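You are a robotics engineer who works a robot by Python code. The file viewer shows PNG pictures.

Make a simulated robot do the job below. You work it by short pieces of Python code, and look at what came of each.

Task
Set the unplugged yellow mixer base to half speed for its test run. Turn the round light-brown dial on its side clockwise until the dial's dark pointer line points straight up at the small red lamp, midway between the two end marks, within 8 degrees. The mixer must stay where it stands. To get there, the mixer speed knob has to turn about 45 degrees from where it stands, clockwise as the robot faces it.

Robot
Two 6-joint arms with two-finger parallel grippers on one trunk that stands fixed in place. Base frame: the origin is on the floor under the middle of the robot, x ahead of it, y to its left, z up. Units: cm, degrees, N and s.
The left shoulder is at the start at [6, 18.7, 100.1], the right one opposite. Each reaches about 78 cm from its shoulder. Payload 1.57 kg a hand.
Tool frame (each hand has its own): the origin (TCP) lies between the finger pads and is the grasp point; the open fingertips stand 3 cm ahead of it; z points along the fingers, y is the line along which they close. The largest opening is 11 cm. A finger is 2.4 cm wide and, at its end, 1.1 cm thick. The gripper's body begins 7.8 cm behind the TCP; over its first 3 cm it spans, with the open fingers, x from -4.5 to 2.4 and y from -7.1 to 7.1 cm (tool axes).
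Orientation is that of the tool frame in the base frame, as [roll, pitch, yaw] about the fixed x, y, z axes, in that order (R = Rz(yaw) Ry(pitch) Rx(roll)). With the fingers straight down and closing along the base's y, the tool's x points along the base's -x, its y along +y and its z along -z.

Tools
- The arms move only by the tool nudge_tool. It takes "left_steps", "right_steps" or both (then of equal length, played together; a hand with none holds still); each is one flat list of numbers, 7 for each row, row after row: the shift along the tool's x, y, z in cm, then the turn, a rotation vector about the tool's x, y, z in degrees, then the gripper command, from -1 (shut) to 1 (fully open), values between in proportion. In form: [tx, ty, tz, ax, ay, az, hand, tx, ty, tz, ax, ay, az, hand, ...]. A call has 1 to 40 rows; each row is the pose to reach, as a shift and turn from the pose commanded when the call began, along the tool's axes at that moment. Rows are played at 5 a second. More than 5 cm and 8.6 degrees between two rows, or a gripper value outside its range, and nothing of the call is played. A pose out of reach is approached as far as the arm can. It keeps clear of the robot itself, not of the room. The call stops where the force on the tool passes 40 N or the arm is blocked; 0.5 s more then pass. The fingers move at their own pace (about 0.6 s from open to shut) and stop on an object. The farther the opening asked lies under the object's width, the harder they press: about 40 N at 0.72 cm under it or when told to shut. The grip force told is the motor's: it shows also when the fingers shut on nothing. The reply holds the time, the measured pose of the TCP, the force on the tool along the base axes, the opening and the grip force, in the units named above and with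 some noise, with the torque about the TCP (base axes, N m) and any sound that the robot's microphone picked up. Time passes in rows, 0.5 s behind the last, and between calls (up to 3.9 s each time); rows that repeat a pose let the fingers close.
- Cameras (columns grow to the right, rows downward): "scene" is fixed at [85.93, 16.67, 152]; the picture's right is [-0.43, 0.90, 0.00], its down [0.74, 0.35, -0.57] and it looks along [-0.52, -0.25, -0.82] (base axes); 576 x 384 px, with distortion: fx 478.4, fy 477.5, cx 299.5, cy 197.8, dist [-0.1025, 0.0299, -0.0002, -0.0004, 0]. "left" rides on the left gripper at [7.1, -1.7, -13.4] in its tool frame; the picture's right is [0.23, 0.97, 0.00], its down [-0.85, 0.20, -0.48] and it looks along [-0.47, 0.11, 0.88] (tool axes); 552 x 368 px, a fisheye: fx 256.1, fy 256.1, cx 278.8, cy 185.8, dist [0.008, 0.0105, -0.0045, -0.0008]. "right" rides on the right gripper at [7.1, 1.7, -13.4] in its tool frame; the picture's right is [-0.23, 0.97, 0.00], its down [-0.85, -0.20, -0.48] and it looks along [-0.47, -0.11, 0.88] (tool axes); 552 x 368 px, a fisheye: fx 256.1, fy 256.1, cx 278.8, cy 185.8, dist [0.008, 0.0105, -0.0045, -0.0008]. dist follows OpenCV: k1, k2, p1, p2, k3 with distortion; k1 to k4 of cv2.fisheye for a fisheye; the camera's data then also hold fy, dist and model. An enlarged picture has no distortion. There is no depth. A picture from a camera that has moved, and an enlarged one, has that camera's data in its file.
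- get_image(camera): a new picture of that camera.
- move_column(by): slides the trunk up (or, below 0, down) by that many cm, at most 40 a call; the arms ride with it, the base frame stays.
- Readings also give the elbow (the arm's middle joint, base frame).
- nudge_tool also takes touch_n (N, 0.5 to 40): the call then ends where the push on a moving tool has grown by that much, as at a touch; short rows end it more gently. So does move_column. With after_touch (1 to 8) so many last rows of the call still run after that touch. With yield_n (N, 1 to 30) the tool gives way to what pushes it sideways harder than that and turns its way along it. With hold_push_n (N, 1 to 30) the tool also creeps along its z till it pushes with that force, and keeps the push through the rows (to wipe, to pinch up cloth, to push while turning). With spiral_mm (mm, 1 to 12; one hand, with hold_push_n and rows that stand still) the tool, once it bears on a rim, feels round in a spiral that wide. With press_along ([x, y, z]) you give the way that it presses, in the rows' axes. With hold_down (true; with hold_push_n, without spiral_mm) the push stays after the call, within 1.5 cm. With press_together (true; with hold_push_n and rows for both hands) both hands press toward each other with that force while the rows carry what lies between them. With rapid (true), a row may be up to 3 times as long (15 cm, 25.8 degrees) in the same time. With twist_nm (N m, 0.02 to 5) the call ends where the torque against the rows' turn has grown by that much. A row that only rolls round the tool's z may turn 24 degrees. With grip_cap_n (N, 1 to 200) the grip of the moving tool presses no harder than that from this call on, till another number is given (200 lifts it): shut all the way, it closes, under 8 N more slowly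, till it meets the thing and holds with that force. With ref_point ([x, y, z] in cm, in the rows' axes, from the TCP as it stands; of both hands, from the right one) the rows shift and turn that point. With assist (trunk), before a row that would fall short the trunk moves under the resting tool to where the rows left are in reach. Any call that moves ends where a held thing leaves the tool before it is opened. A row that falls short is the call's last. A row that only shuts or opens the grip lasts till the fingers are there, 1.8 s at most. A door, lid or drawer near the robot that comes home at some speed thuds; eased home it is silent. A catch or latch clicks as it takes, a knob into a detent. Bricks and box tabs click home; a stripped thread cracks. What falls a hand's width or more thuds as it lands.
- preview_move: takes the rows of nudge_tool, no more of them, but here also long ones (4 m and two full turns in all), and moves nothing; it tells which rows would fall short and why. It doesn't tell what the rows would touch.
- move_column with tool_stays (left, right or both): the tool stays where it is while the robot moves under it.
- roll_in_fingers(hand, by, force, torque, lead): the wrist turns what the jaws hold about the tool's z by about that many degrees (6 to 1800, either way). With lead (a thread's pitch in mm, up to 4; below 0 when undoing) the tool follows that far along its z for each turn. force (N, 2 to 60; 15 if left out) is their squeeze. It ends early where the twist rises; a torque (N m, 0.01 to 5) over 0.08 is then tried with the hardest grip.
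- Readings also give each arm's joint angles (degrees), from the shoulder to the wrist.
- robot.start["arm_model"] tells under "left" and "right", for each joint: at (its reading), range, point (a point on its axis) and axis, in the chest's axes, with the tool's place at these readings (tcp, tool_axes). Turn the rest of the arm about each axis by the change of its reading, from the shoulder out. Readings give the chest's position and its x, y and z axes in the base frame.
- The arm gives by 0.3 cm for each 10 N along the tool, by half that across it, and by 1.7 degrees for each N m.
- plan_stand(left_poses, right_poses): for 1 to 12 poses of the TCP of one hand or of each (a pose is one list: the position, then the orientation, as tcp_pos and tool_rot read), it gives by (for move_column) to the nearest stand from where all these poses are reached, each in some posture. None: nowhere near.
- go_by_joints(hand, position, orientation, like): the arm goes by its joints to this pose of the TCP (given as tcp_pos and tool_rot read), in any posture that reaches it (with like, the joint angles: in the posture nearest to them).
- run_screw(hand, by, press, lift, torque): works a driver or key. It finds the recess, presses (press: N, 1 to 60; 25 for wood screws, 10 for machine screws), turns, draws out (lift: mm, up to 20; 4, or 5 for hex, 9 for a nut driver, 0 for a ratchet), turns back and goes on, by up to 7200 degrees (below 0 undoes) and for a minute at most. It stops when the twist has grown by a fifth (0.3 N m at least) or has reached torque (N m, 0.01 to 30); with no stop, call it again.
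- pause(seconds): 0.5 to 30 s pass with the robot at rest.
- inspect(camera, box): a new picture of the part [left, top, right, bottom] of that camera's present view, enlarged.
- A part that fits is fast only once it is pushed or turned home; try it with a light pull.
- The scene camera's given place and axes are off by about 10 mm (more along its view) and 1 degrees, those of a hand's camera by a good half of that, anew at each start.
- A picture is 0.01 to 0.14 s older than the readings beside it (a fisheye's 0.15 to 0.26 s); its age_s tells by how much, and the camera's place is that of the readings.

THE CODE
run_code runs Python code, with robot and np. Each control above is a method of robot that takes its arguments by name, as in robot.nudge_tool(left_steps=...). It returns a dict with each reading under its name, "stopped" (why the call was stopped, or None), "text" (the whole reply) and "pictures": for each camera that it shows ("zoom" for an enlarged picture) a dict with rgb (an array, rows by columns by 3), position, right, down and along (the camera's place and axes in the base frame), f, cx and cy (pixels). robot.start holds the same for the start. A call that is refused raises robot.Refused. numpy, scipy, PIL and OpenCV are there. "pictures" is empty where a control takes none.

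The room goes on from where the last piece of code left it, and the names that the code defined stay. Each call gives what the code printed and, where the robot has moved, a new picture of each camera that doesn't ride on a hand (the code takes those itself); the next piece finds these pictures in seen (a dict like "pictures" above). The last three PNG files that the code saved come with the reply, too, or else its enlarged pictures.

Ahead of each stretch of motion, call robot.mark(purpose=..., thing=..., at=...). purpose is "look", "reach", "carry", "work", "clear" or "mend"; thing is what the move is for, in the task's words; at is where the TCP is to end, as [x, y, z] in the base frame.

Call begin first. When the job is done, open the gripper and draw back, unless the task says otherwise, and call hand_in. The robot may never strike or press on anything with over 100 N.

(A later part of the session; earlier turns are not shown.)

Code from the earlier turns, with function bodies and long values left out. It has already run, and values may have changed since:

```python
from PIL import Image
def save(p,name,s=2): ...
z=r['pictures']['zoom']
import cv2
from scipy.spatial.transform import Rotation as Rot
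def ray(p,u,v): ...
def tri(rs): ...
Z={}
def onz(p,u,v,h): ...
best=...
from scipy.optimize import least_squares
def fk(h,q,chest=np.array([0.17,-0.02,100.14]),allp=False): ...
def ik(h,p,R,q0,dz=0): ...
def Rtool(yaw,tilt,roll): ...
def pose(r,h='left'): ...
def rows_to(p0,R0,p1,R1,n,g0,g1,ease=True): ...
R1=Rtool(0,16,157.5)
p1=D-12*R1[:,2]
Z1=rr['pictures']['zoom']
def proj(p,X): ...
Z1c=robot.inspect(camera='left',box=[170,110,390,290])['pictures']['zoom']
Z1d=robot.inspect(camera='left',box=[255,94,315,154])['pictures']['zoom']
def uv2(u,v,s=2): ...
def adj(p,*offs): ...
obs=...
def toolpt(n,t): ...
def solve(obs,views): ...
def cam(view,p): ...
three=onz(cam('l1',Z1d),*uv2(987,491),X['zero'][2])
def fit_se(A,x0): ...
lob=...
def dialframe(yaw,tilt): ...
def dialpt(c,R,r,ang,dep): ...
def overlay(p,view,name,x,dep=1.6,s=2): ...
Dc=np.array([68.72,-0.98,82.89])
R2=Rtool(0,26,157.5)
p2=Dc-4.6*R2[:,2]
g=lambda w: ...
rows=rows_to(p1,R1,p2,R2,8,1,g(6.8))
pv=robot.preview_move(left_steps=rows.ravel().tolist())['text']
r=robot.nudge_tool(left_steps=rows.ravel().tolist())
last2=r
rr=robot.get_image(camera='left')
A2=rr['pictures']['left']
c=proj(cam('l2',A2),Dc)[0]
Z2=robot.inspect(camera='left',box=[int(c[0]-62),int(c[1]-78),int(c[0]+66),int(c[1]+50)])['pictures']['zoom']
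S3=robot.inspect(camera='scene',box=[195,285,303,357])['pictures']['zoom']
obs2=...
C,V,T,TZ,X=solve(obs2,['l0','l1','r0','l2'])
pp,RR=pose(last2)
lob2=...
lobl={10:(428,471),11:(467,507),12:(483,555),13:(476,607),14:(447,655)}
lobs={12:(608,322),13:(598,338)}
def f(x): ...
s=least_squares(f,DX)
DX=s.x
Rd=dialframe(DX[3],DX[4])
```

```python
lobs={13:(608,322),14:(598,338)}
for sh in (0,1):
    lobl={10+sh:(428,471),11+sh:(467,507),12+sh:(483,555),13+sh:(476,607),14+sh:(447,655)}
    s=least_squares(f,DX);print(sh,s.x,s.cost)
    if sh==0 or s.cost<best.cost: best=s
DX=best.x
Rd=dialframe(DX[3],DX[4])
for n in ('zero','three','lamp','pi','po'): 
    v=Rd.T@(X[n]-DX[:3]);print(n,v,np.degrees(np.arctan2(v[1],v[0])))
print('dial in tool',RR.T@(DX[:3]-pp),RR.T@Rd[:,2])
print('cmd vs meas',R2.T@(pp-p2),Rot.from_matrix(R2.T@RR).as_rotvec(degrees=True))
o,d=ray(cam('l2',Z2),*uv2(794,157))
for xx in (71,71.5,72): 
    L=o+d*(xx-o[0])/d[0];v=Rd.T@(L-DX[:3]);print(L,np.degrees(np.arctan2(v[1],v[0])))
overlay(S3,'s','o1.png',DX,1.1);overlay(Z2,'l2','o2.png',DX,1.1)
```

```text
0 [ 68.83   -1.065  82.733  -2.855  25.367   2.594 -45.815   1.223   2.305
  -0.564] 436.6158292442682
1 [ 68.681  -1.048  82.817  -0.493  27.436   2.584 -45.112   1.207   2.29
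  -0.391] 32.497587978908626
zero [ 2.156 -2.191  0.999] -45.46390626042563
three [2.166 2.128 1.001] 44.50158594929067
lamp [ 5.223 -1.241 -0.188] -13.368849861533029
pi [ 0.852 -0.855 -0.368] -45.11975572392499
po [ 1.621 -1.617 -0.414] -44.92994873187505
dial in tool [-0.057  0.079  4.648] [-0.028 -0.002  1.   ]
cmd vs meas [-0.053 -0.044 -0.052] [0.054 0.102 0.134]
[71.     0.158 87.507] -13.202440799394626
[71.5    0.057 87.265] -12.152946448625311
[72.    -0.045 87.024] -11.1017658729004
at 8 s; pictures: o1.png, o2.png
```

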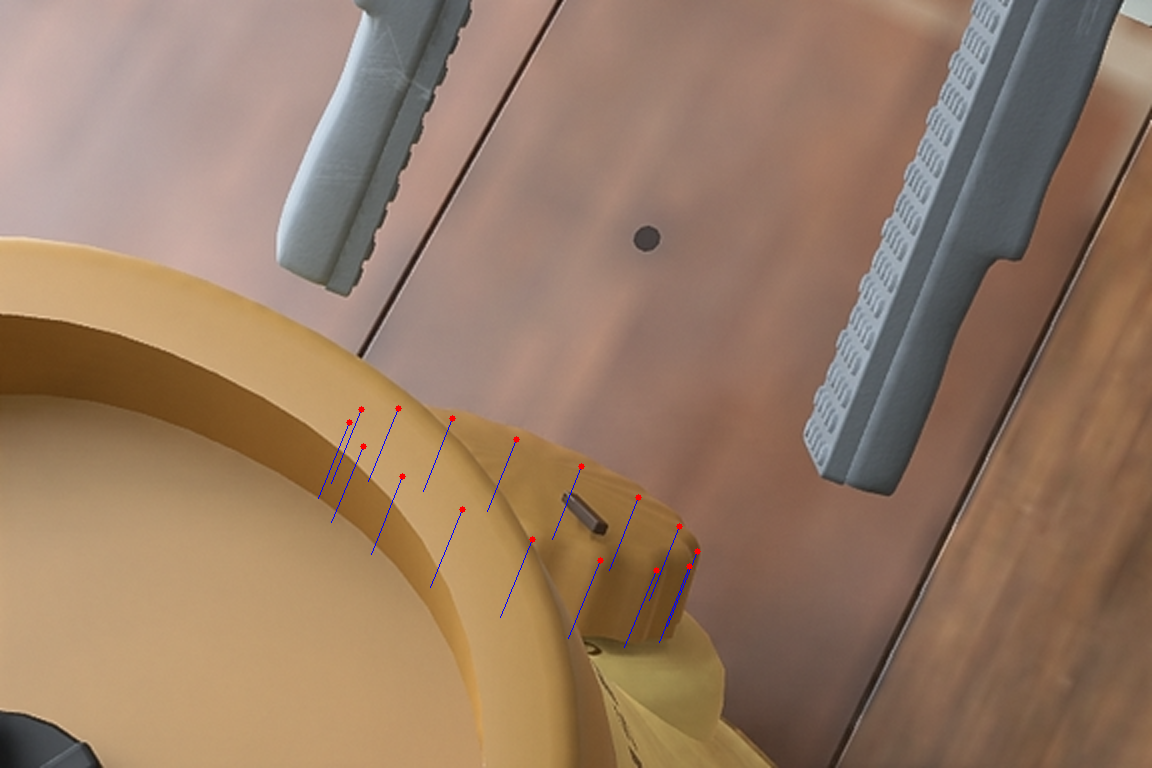

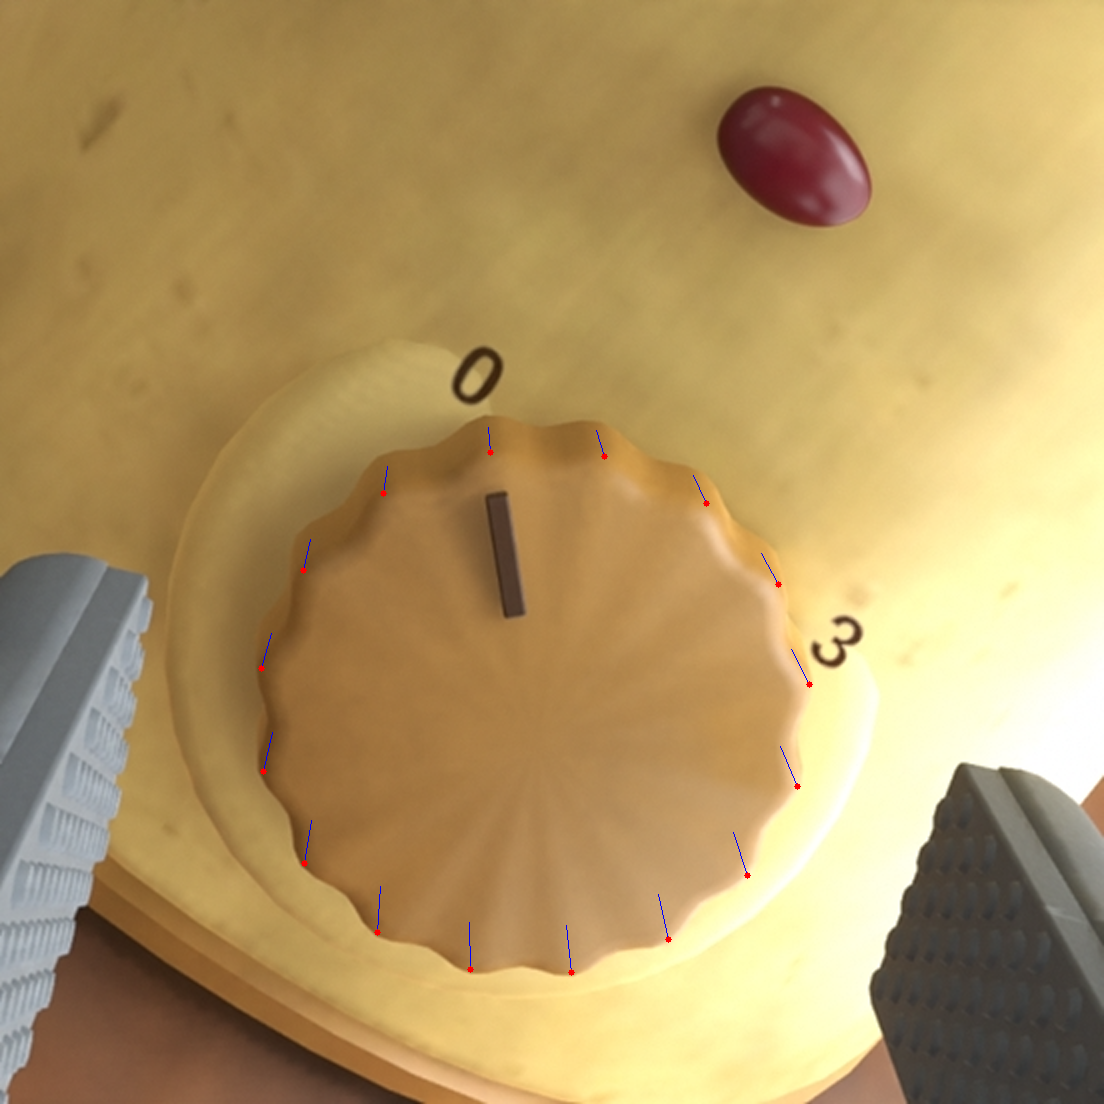

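```python
R3=Rtool(-0.2,27.2,157.5); p3=DX[:3]-2.2*R3[:,2]+0.5*(p2-pp)
rows=rows_to(p2,R2,p3,R3,6,g(6.8),g(6.2));print(rows[-1])
robot.mark(purpose='reach',thing='mixer speed dial',at=p3.tolist())
r=robot.nudge_tool(left_steps=rows.ravel().tolist(),touch_n=4)
def show(r): print(r['stopped'],*[l for l in r['text'].split('\n') if not l.startswith(('right','chest','trunk'))],sep='\n')
show(r)
if r['stopped'] is None:
    r=robot.nudge_tool(left_steps=[0,0,0,0,0,0,-1],grip_cap_n=22); show(r)
last3=r
A3=robot.get_image(camera='left')['pictures']['left']
c=proj(cam('l3',A3),DX[:3])[0]
Z3=robot.inspect(camera='left',box=[int(c[0]-70),int(c[1]-90),int(c[0]+76),int(c[1]+56)])['pictures']['zoom']; overlay(Z3,'l2','z3.png',DX,1.1)
S4=robot.inspect(camera='scene',box=[195,285,303,357])['pictures']['zoom']; save(S4,'s4.png',2)
```

```text
[-0.03   0.064  2.423  0.294 -1.177  0.09   0.127]
None
time_s: 9.9
left_tcp_pos: [66.72, -1.0, 84.0]
left_tool_rot: [143.1, -55.5, 42.3]
left_wrist_force: [0.1, 0.0, 0.6]
left_torque: [-0.01, 0.02, -0.01]
left_grip_width: 6.19
left_finger_force: 0.1
left_joint angles: [-26.8, 56.5, 0.0, 86.3, -132.3, 32.6, -7.5]
left_elbow: [28.99, 7.28, 113.05]
left joints allow a turn about the tool's z of: [160.0, -180.0]
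None
time_s: 10.8
left_tcp_pos: [66.75, -1.01, 84.02]
left_tool_rot: [143.2, -55.5, 42.0]
left_wrist_force: [1.8, 0.7, 0.4]
left_mean force: [0.19, 0.27, 0.17]
left_torque: [-0.18, -0.13, -0.32]
left_grip_width: 5.19
left_finger_force: 19.4
left_joint angles: [-26.7, 56.5, 0.0, 86.3, -132.4, 32.5, -7.7]
left_elbow: [28.99, 7.28, 113.05]
left joints allow a turn about the tool's z of: [160.0, -180.0]
at 11 s; pictures: scene, z3.png, s4.png
```

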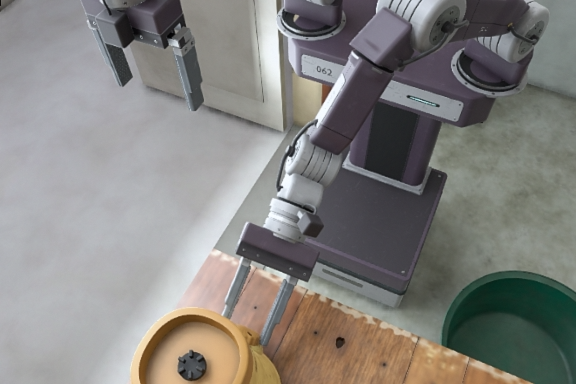

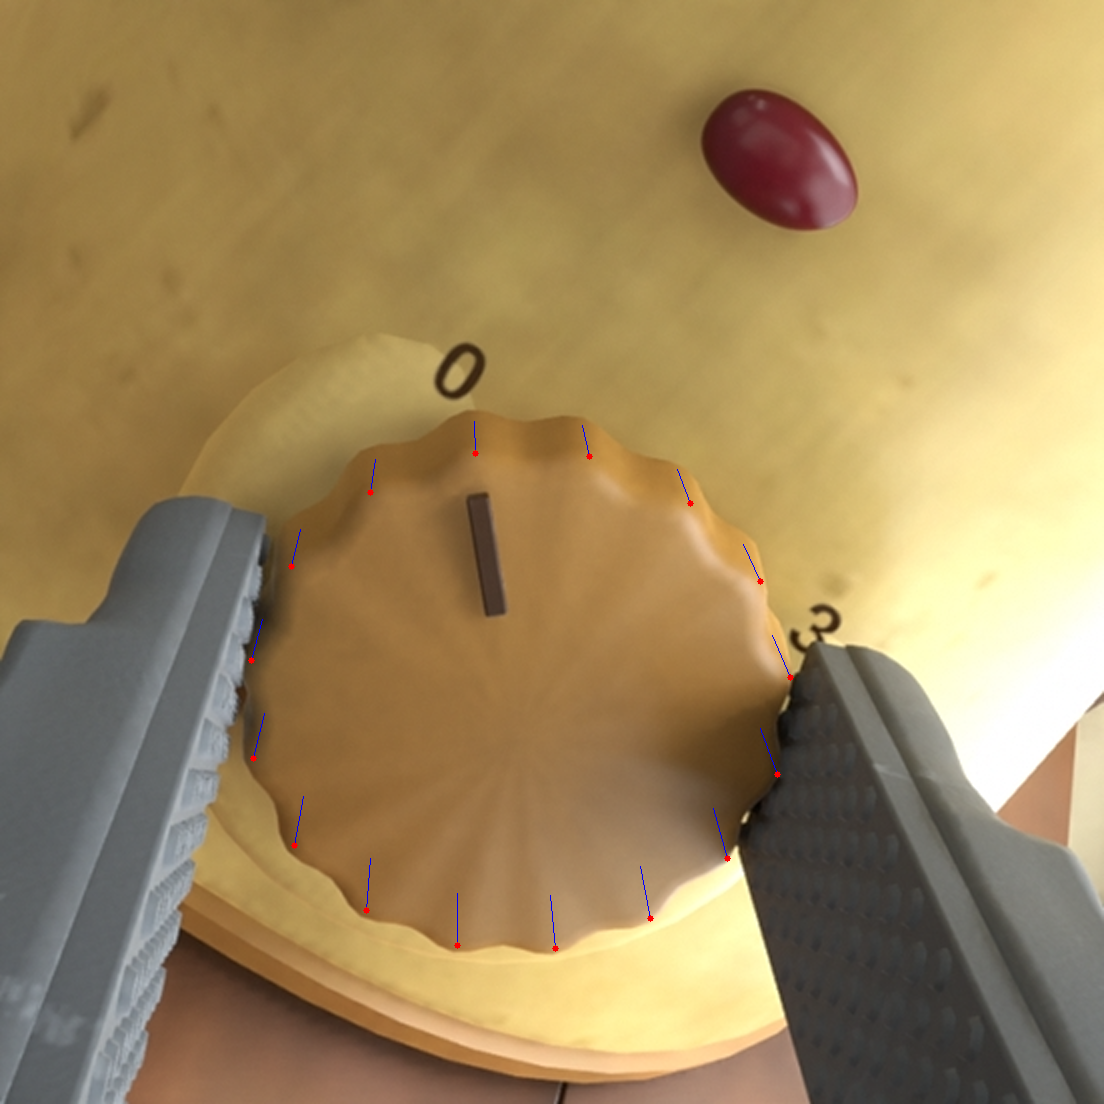

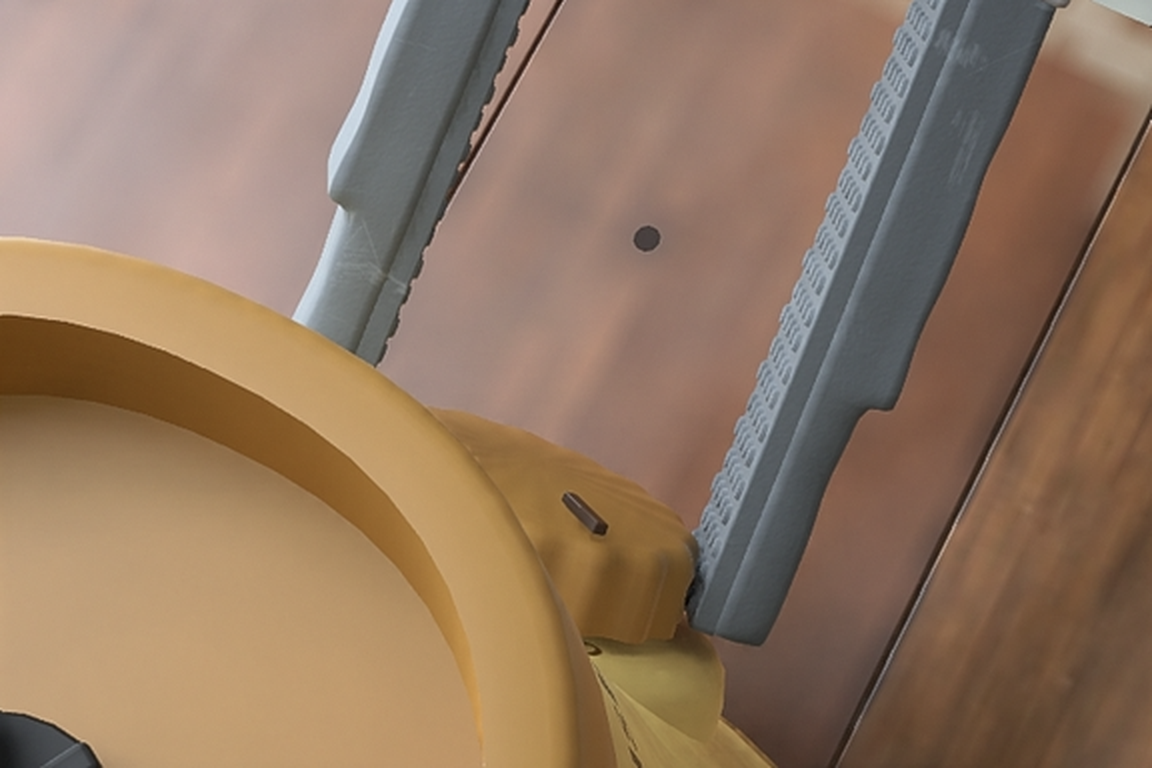

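```python
R4=R3@Rot.from_euler('z',42,degrees=True).as_matrix()
rows=rows_to(p3,R3,p3,R4,11,-1,-1)
pv=robot.preview_move(left_steps=rows.ravel().tolist())['text'];print(pv)
assert 'every row' in pv
robot.mark(purpose='work',thing='mixer speed dial',at=p3.tolist())
r=robot.nudge_tool(left_steps=rows.ravel().tolist(),twist_nm=0.8); show(r); last4=r
A4=robot.get_image(camera='left')['pictures']['left']
c=proj(cam('l2',A4),DX[:3])[0]
Z4=robot.inspect(camera='left',box=[int(c[0]-73),int(c[1]-96),int(c[0]+73),int(c[1]+50)])['pictures']['zoom']; save(Z4,'z4.png')
S5=robot.inspect(camera='scene',box=[195,285,303,357])['pictures']['zoom']; save(S5,'s5.png',2)
print(Rot.from_matrix(pose(last3)[1].T@pose(last4)[1]).as_rotvec(degrees=True))
```

```text
every row is in reach
None
time_s: 13.4
left_tcp_pos: [66.75, -1.01, 84.03]
left_tool_rot: [-146.8, -56.9, -38.6]
left_wrist_force: [2.6, -2.1, -0.1]
left_torque: [-0.08, -0.11, -0.1]
left_grip_width: 5.19
left_finger_force: 19.1
left_joint angles: [-26.6, 56.3, 0.0, 86.5, -132.8, 32.2, -49.4]
left_elbow: [28.86, 7.34, 113.49]
left joints allow a turn about the tool's z of: [120.0, -220.0]
heard: click
[-0.335 -0.233 42.191]
at 13 s; pictures: scene, z4.png, s5.png
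```

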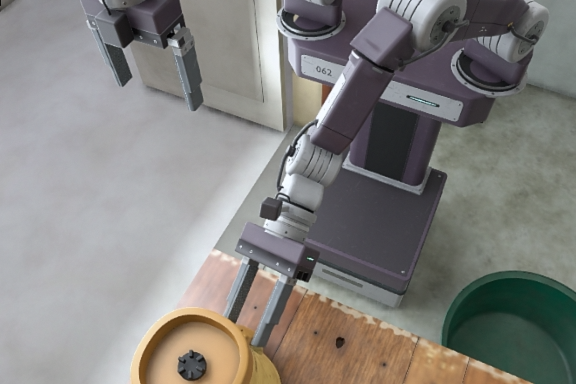

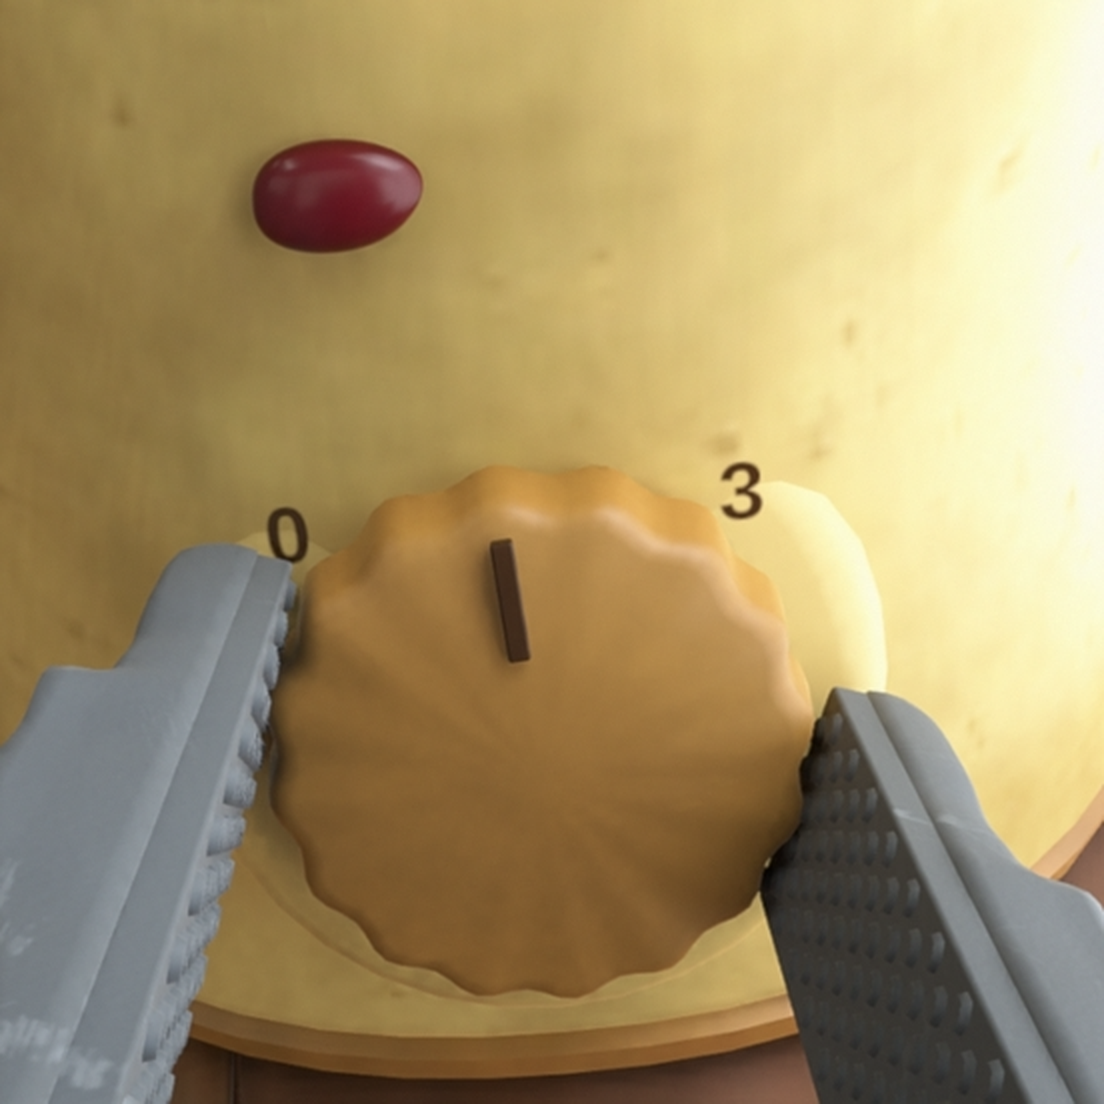

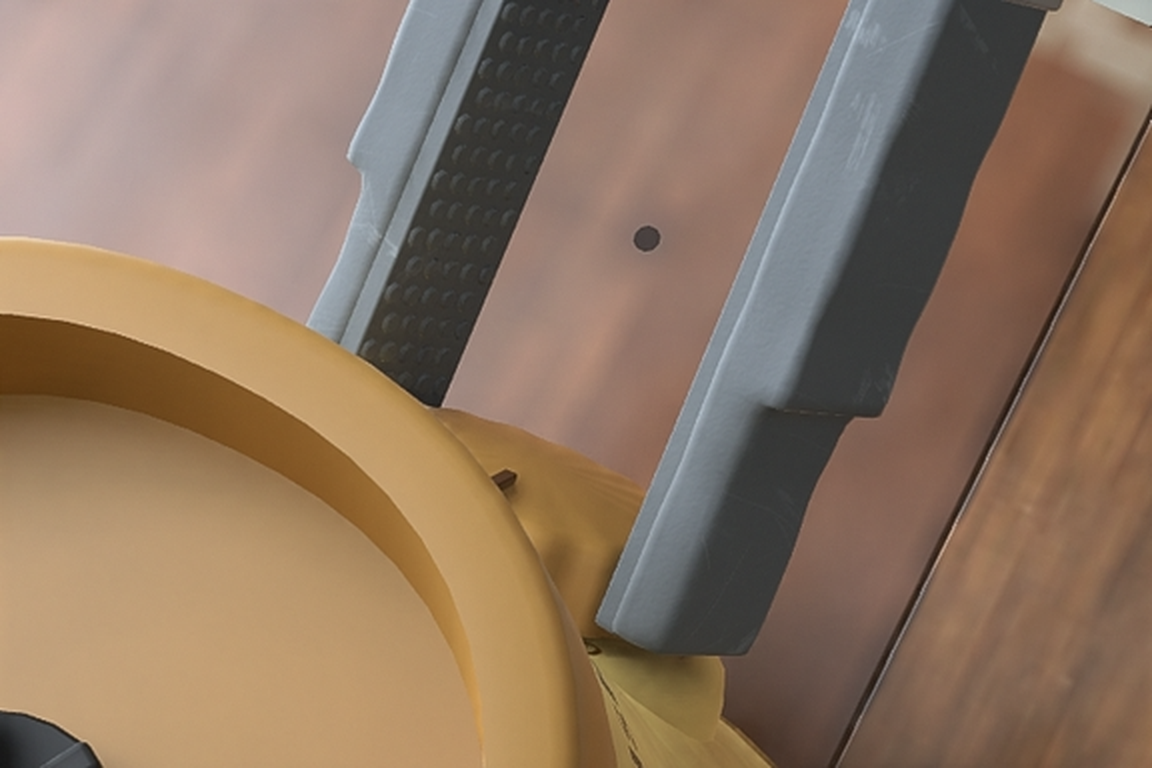

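```python
def indial(p,view,uv,dep):
    o,d=ray(cam(view,p),*uv2(*uv));o=Rd.T@(o-DX[:3]);d=Rd.T@d
    return (o+d*(dep-o[2])/d[2])[:2]
ang=lambda v: round(float(np.degrees(np.arctan2(v[1],v[0]))),1)
a=indial(Z4,'l2',(519,659),-.39);b=indial(Z4,'l2',(501,543),-.39)
m0=indial(Z4,'l2',(288,535),1.0);m3=indial(Z4,'l2',(742,491),1.0)
print(a,b,ang(a),ang(b),ang(b-a),m0,m3,ang(m0),ang(m3),ang(m3-m0)-90)
L=tri([ray(cam('l2',Z4),*uv2(337,196)),ray(cam('l2',Z3),*uv2(779,160)),ray(cam('l2',Z2),*uv2(794,157))]);print(L,ang(Rd.T@(L[0]-DX[:3])))
print('torque about axis',pose(last4)[1][:,2]@last4['left_torque'])
```

```text
[ 1.172 -0.116] [ 2.259 -0.166] -5.6 -4.2 -2.6 [ 2.144 -2.218] [2.095 2.115] -46.0 45.3 0.7000000000000028
(array([71.08 ,  0.15 , 87.453]), [0.03, 0.03, 0.02]) -13.2
torque about axis -0.02442620065142165
at 13 s; pictures: none, as the robot has not moved
```

```python
p5=p3-13*R4[:,2]
robot.mark(purpose='clear',thing='mixer speed dial',at=p5.tolist())
r=robot.nudge_tool(left_steps=[0,0,0,0,0,0,g(7.0)]); show(r)
Z5=robot.inspect(camera='left',box=[int(c[0]-73),int(c[1]-96),int(c[0]+73),int(c[1]+50)])['pictures']['zoom']; save(Z5,'z5.png')
```

```text
None
time_s: 14.0
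left_tcp_pos: [66.69, -0.93, 84.0]
left_tool_rot: [-146.9, -56.8, -38.1]
left_wrist_force: [0.8, 0.3, 0.2]
left_mean force: [0.98, -1.04, 0.29]
left_torque: [-0.04, 0.01, -0.01]
left_grip_width: 6.96
left_finger_force: 0.1
left_joint angles: [-26.7, 56.3, 0.0, 86.5, -131.8, 32.3, -50.1]
left_elbow: [28.96, 7.12, 113.16]
left joints allow a turn about the tool's z of: [120.0, -220.0]
at 14 s; pictures: scene, z5.png
```

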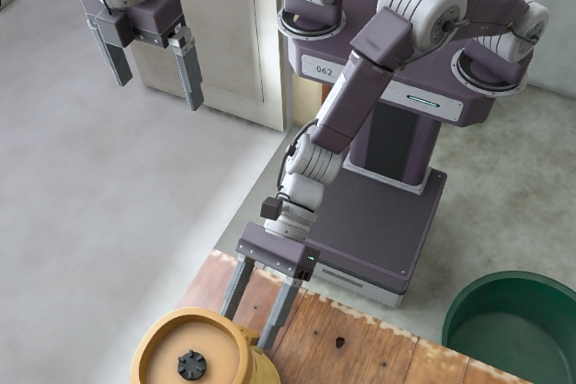

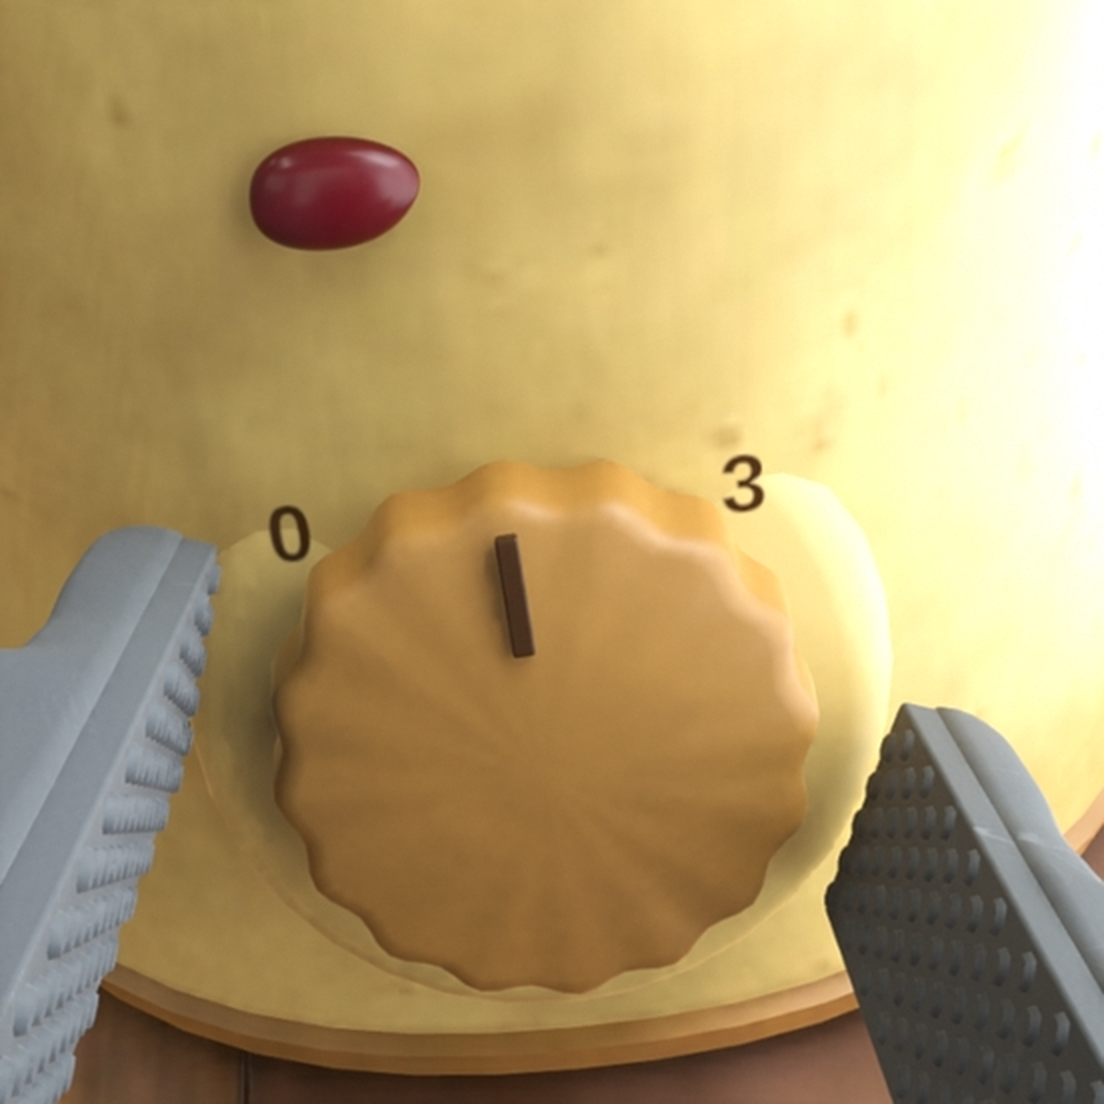

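```python
rows=rows_to(p3,R4,p5,R4,8,g(7.0),1)
pv=robot.preview_move(left_steps=rows.ravel().tolist())['text'];print(pv)
assert 'every row' in pv
r=robot.nudge_tool(left_steps=rows.ravel().tolist()); show(r)
A6=robot.get_image(camera='left')['pictures']['left']; save(A6,'a6.png')
c=proj(cam('lx',A6),DX[:3])[0]
Z6=robot.inspect(camera='left',box=[int(c[0]-46),int(c[1]-60),int(c[0]+46),int(c[1]+32)])['pictures']['zoom']; save(Z6,'z6.png')
S6=robot.inspect(camera='scene',box=[110,264,330,384])['pictures']['zoom']
Image.fromarray(np.hstack([z['rgb'],S6['rgb']])).save('cmp.png')
im=Z6['rgb'].astype(int); n,lab,st,ce=cv2.connectedComponentsWithStats(((im[...,0]<125)&(im[...,1]<95)).astype(np.uint8))
for i in range(1,n):
    if 60<st[i,4]<4000:
        u=(ce[i]+.5)*2-.5; print(st[i],u,indial(Z6,'lx',u,-.39),ang(indial(Z6,'lx',u,-.39)),indial(Z6,'lx',u,1.0))
```

```text
every row is in reach
None
time_s: 15.9
left_tcp_pos: [55.11, -1.2, 89.84]
left_tool_rot: [-146.6, -57.0, -38.2]
left_wrist_force: [-0.8, -0.1, -0.3]
left_torque: [0.01, 0.01, -0.01]
left_grip_width: 10.77
left_finger_force: 0.1
left_joint angles: [-35.9, 34.8, 0.0, 117.3, -129.3, 42.3, -43.5]
left_elbow: [21.47, 7.66, 121.63]
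left joints allow a turn about the tool's z of: [130.0, -210.0]
[ 144  101   70   50 2374] [347.801 253.487] [ 4.996 -1.401] -15.7 [ 4.923 -1.493]
[355 252  17  26 149] [729.319 529.305] [2.13 2.02] 43.5 [1.914 2.098]
[147 275  19  27 268] [313.201 575.627] [ 2.139 -2.139] -45.0 [ 1.923 -2.267]
[246 280  22  59 794] [512.545 618.865] [ 1.511 -0.203] -7.7 [ 1.264 -0.235]
[161 321   8  23  89] [330.343 665.242] [ 1.258 -2.088] -58.9 [ 0.999 -2.215]
[ 148  358  103  152 1152] [349.219 879.453] [-0.937 -2.193] -113.1 [-1.306 -2.324]
[ 458  492   94   60 1277] [1020.953 1059.059] [-3.664  4.796] 127.4 [-4.169  5.013]
[   0  502   90   50 1930] [  55.256 1072.342] [-2.706 -5.675] -115.5 [-3.163 -5.98 ]
at 16 s; pictures: scene, a6.png, z6.png, cmp.png
```

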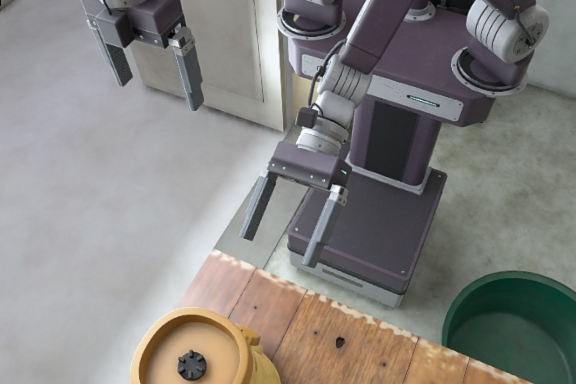

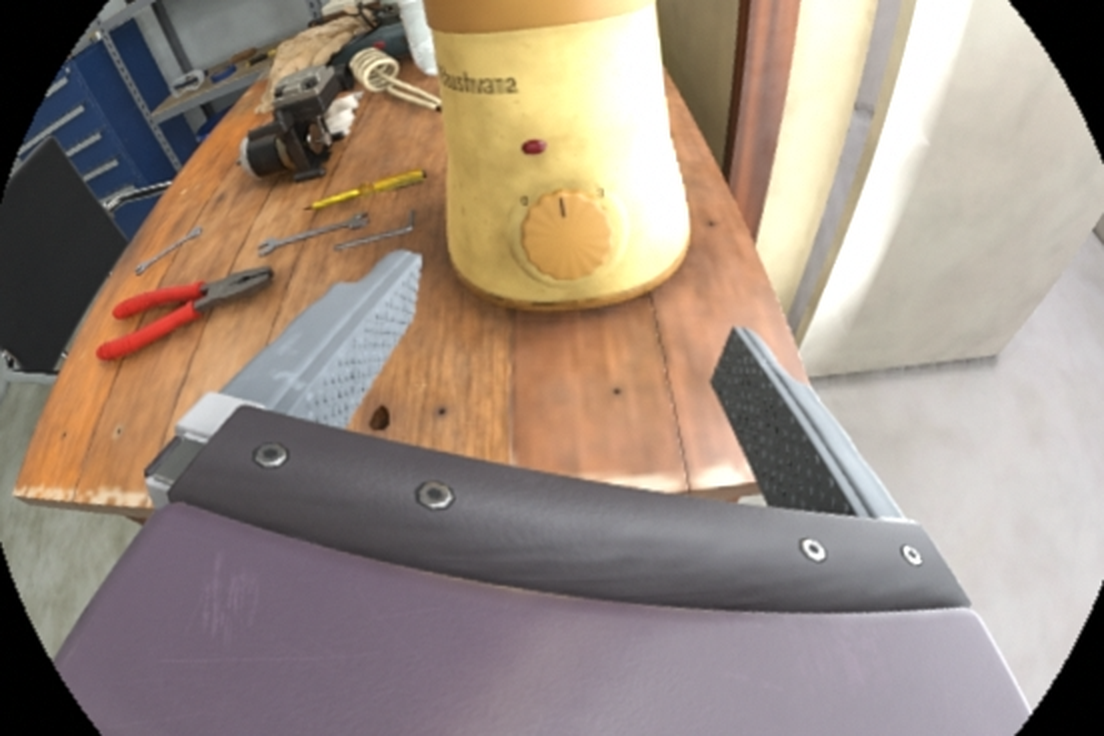

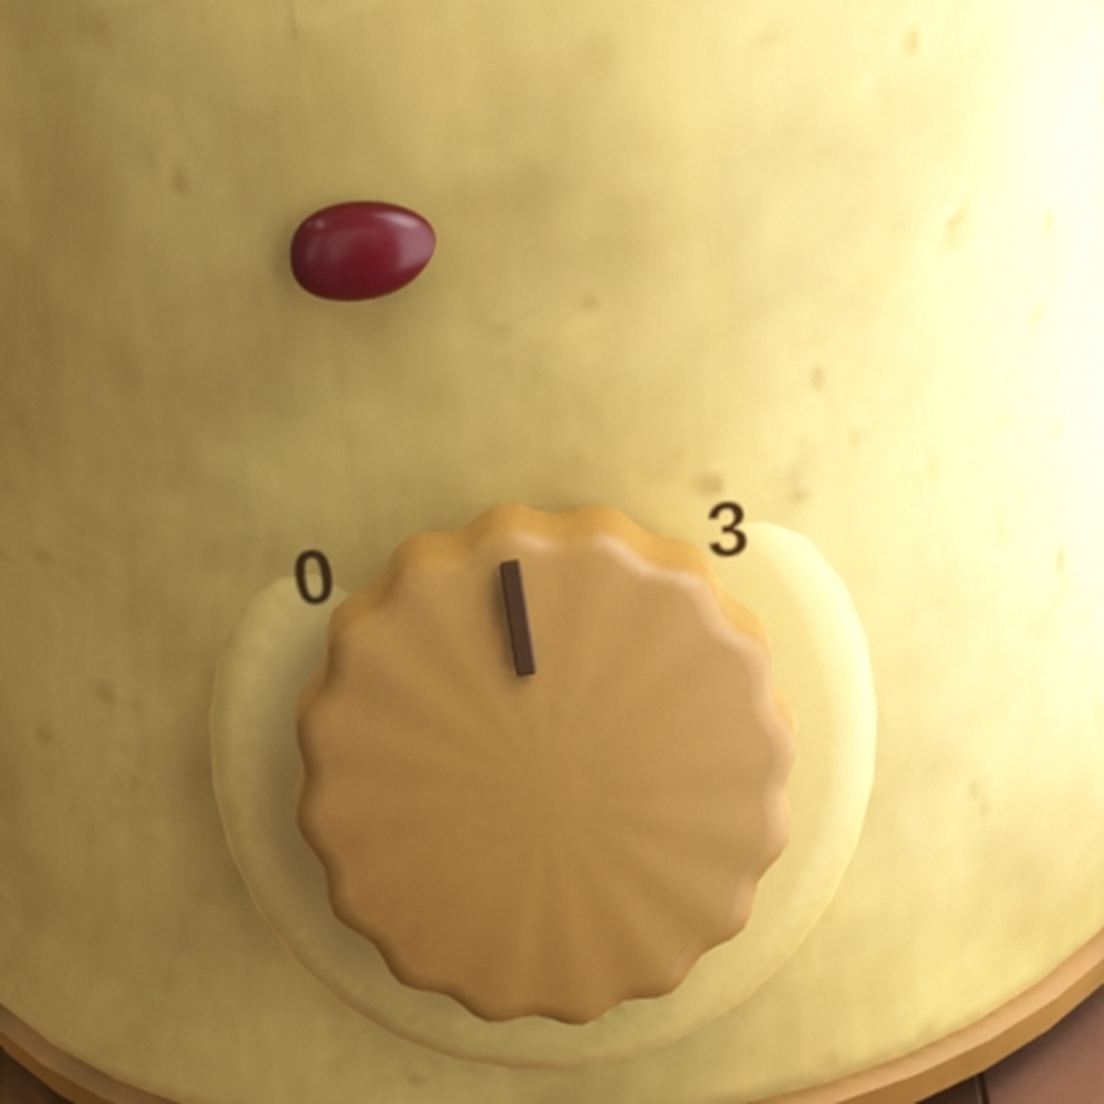

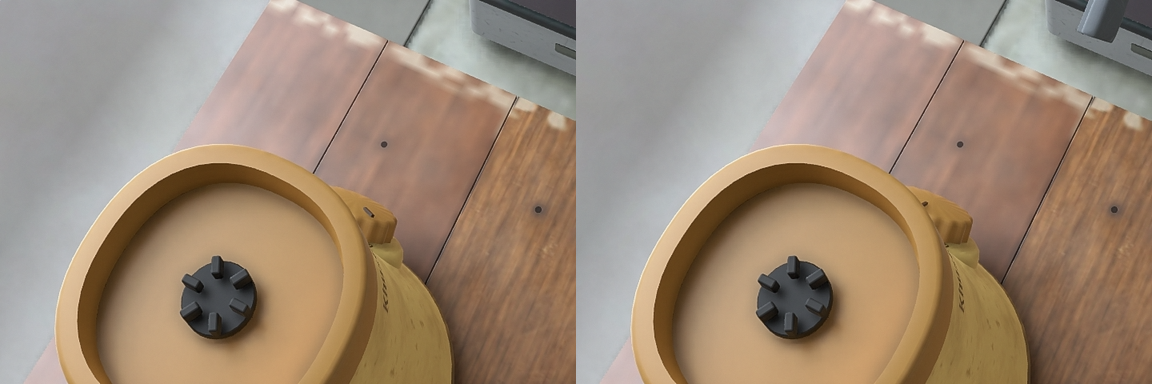

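```python
a=indial(Z6,'lx',(526,674),-.39);b=indial(Z6,'lx',(509,562),-.39)
m0=indial(Z6,'lx',(313,576),1.0);m3=indial(Z6,'lx',(728,529),1.0)
lo=indial(Z6,'lx',(581,1023),0)
print('pointer line',ang(b-a)-(ang(m3-m0)-90),'through opposite lobe',ang(b-lo)-(ang(m3-m0)-90))
```

```text
pointer line -2.9 through opposite lobe -3.0
at 16 s; pictures: none, as the robot has not moved
```

Request:
hand_in()

```text
Handed in.
```

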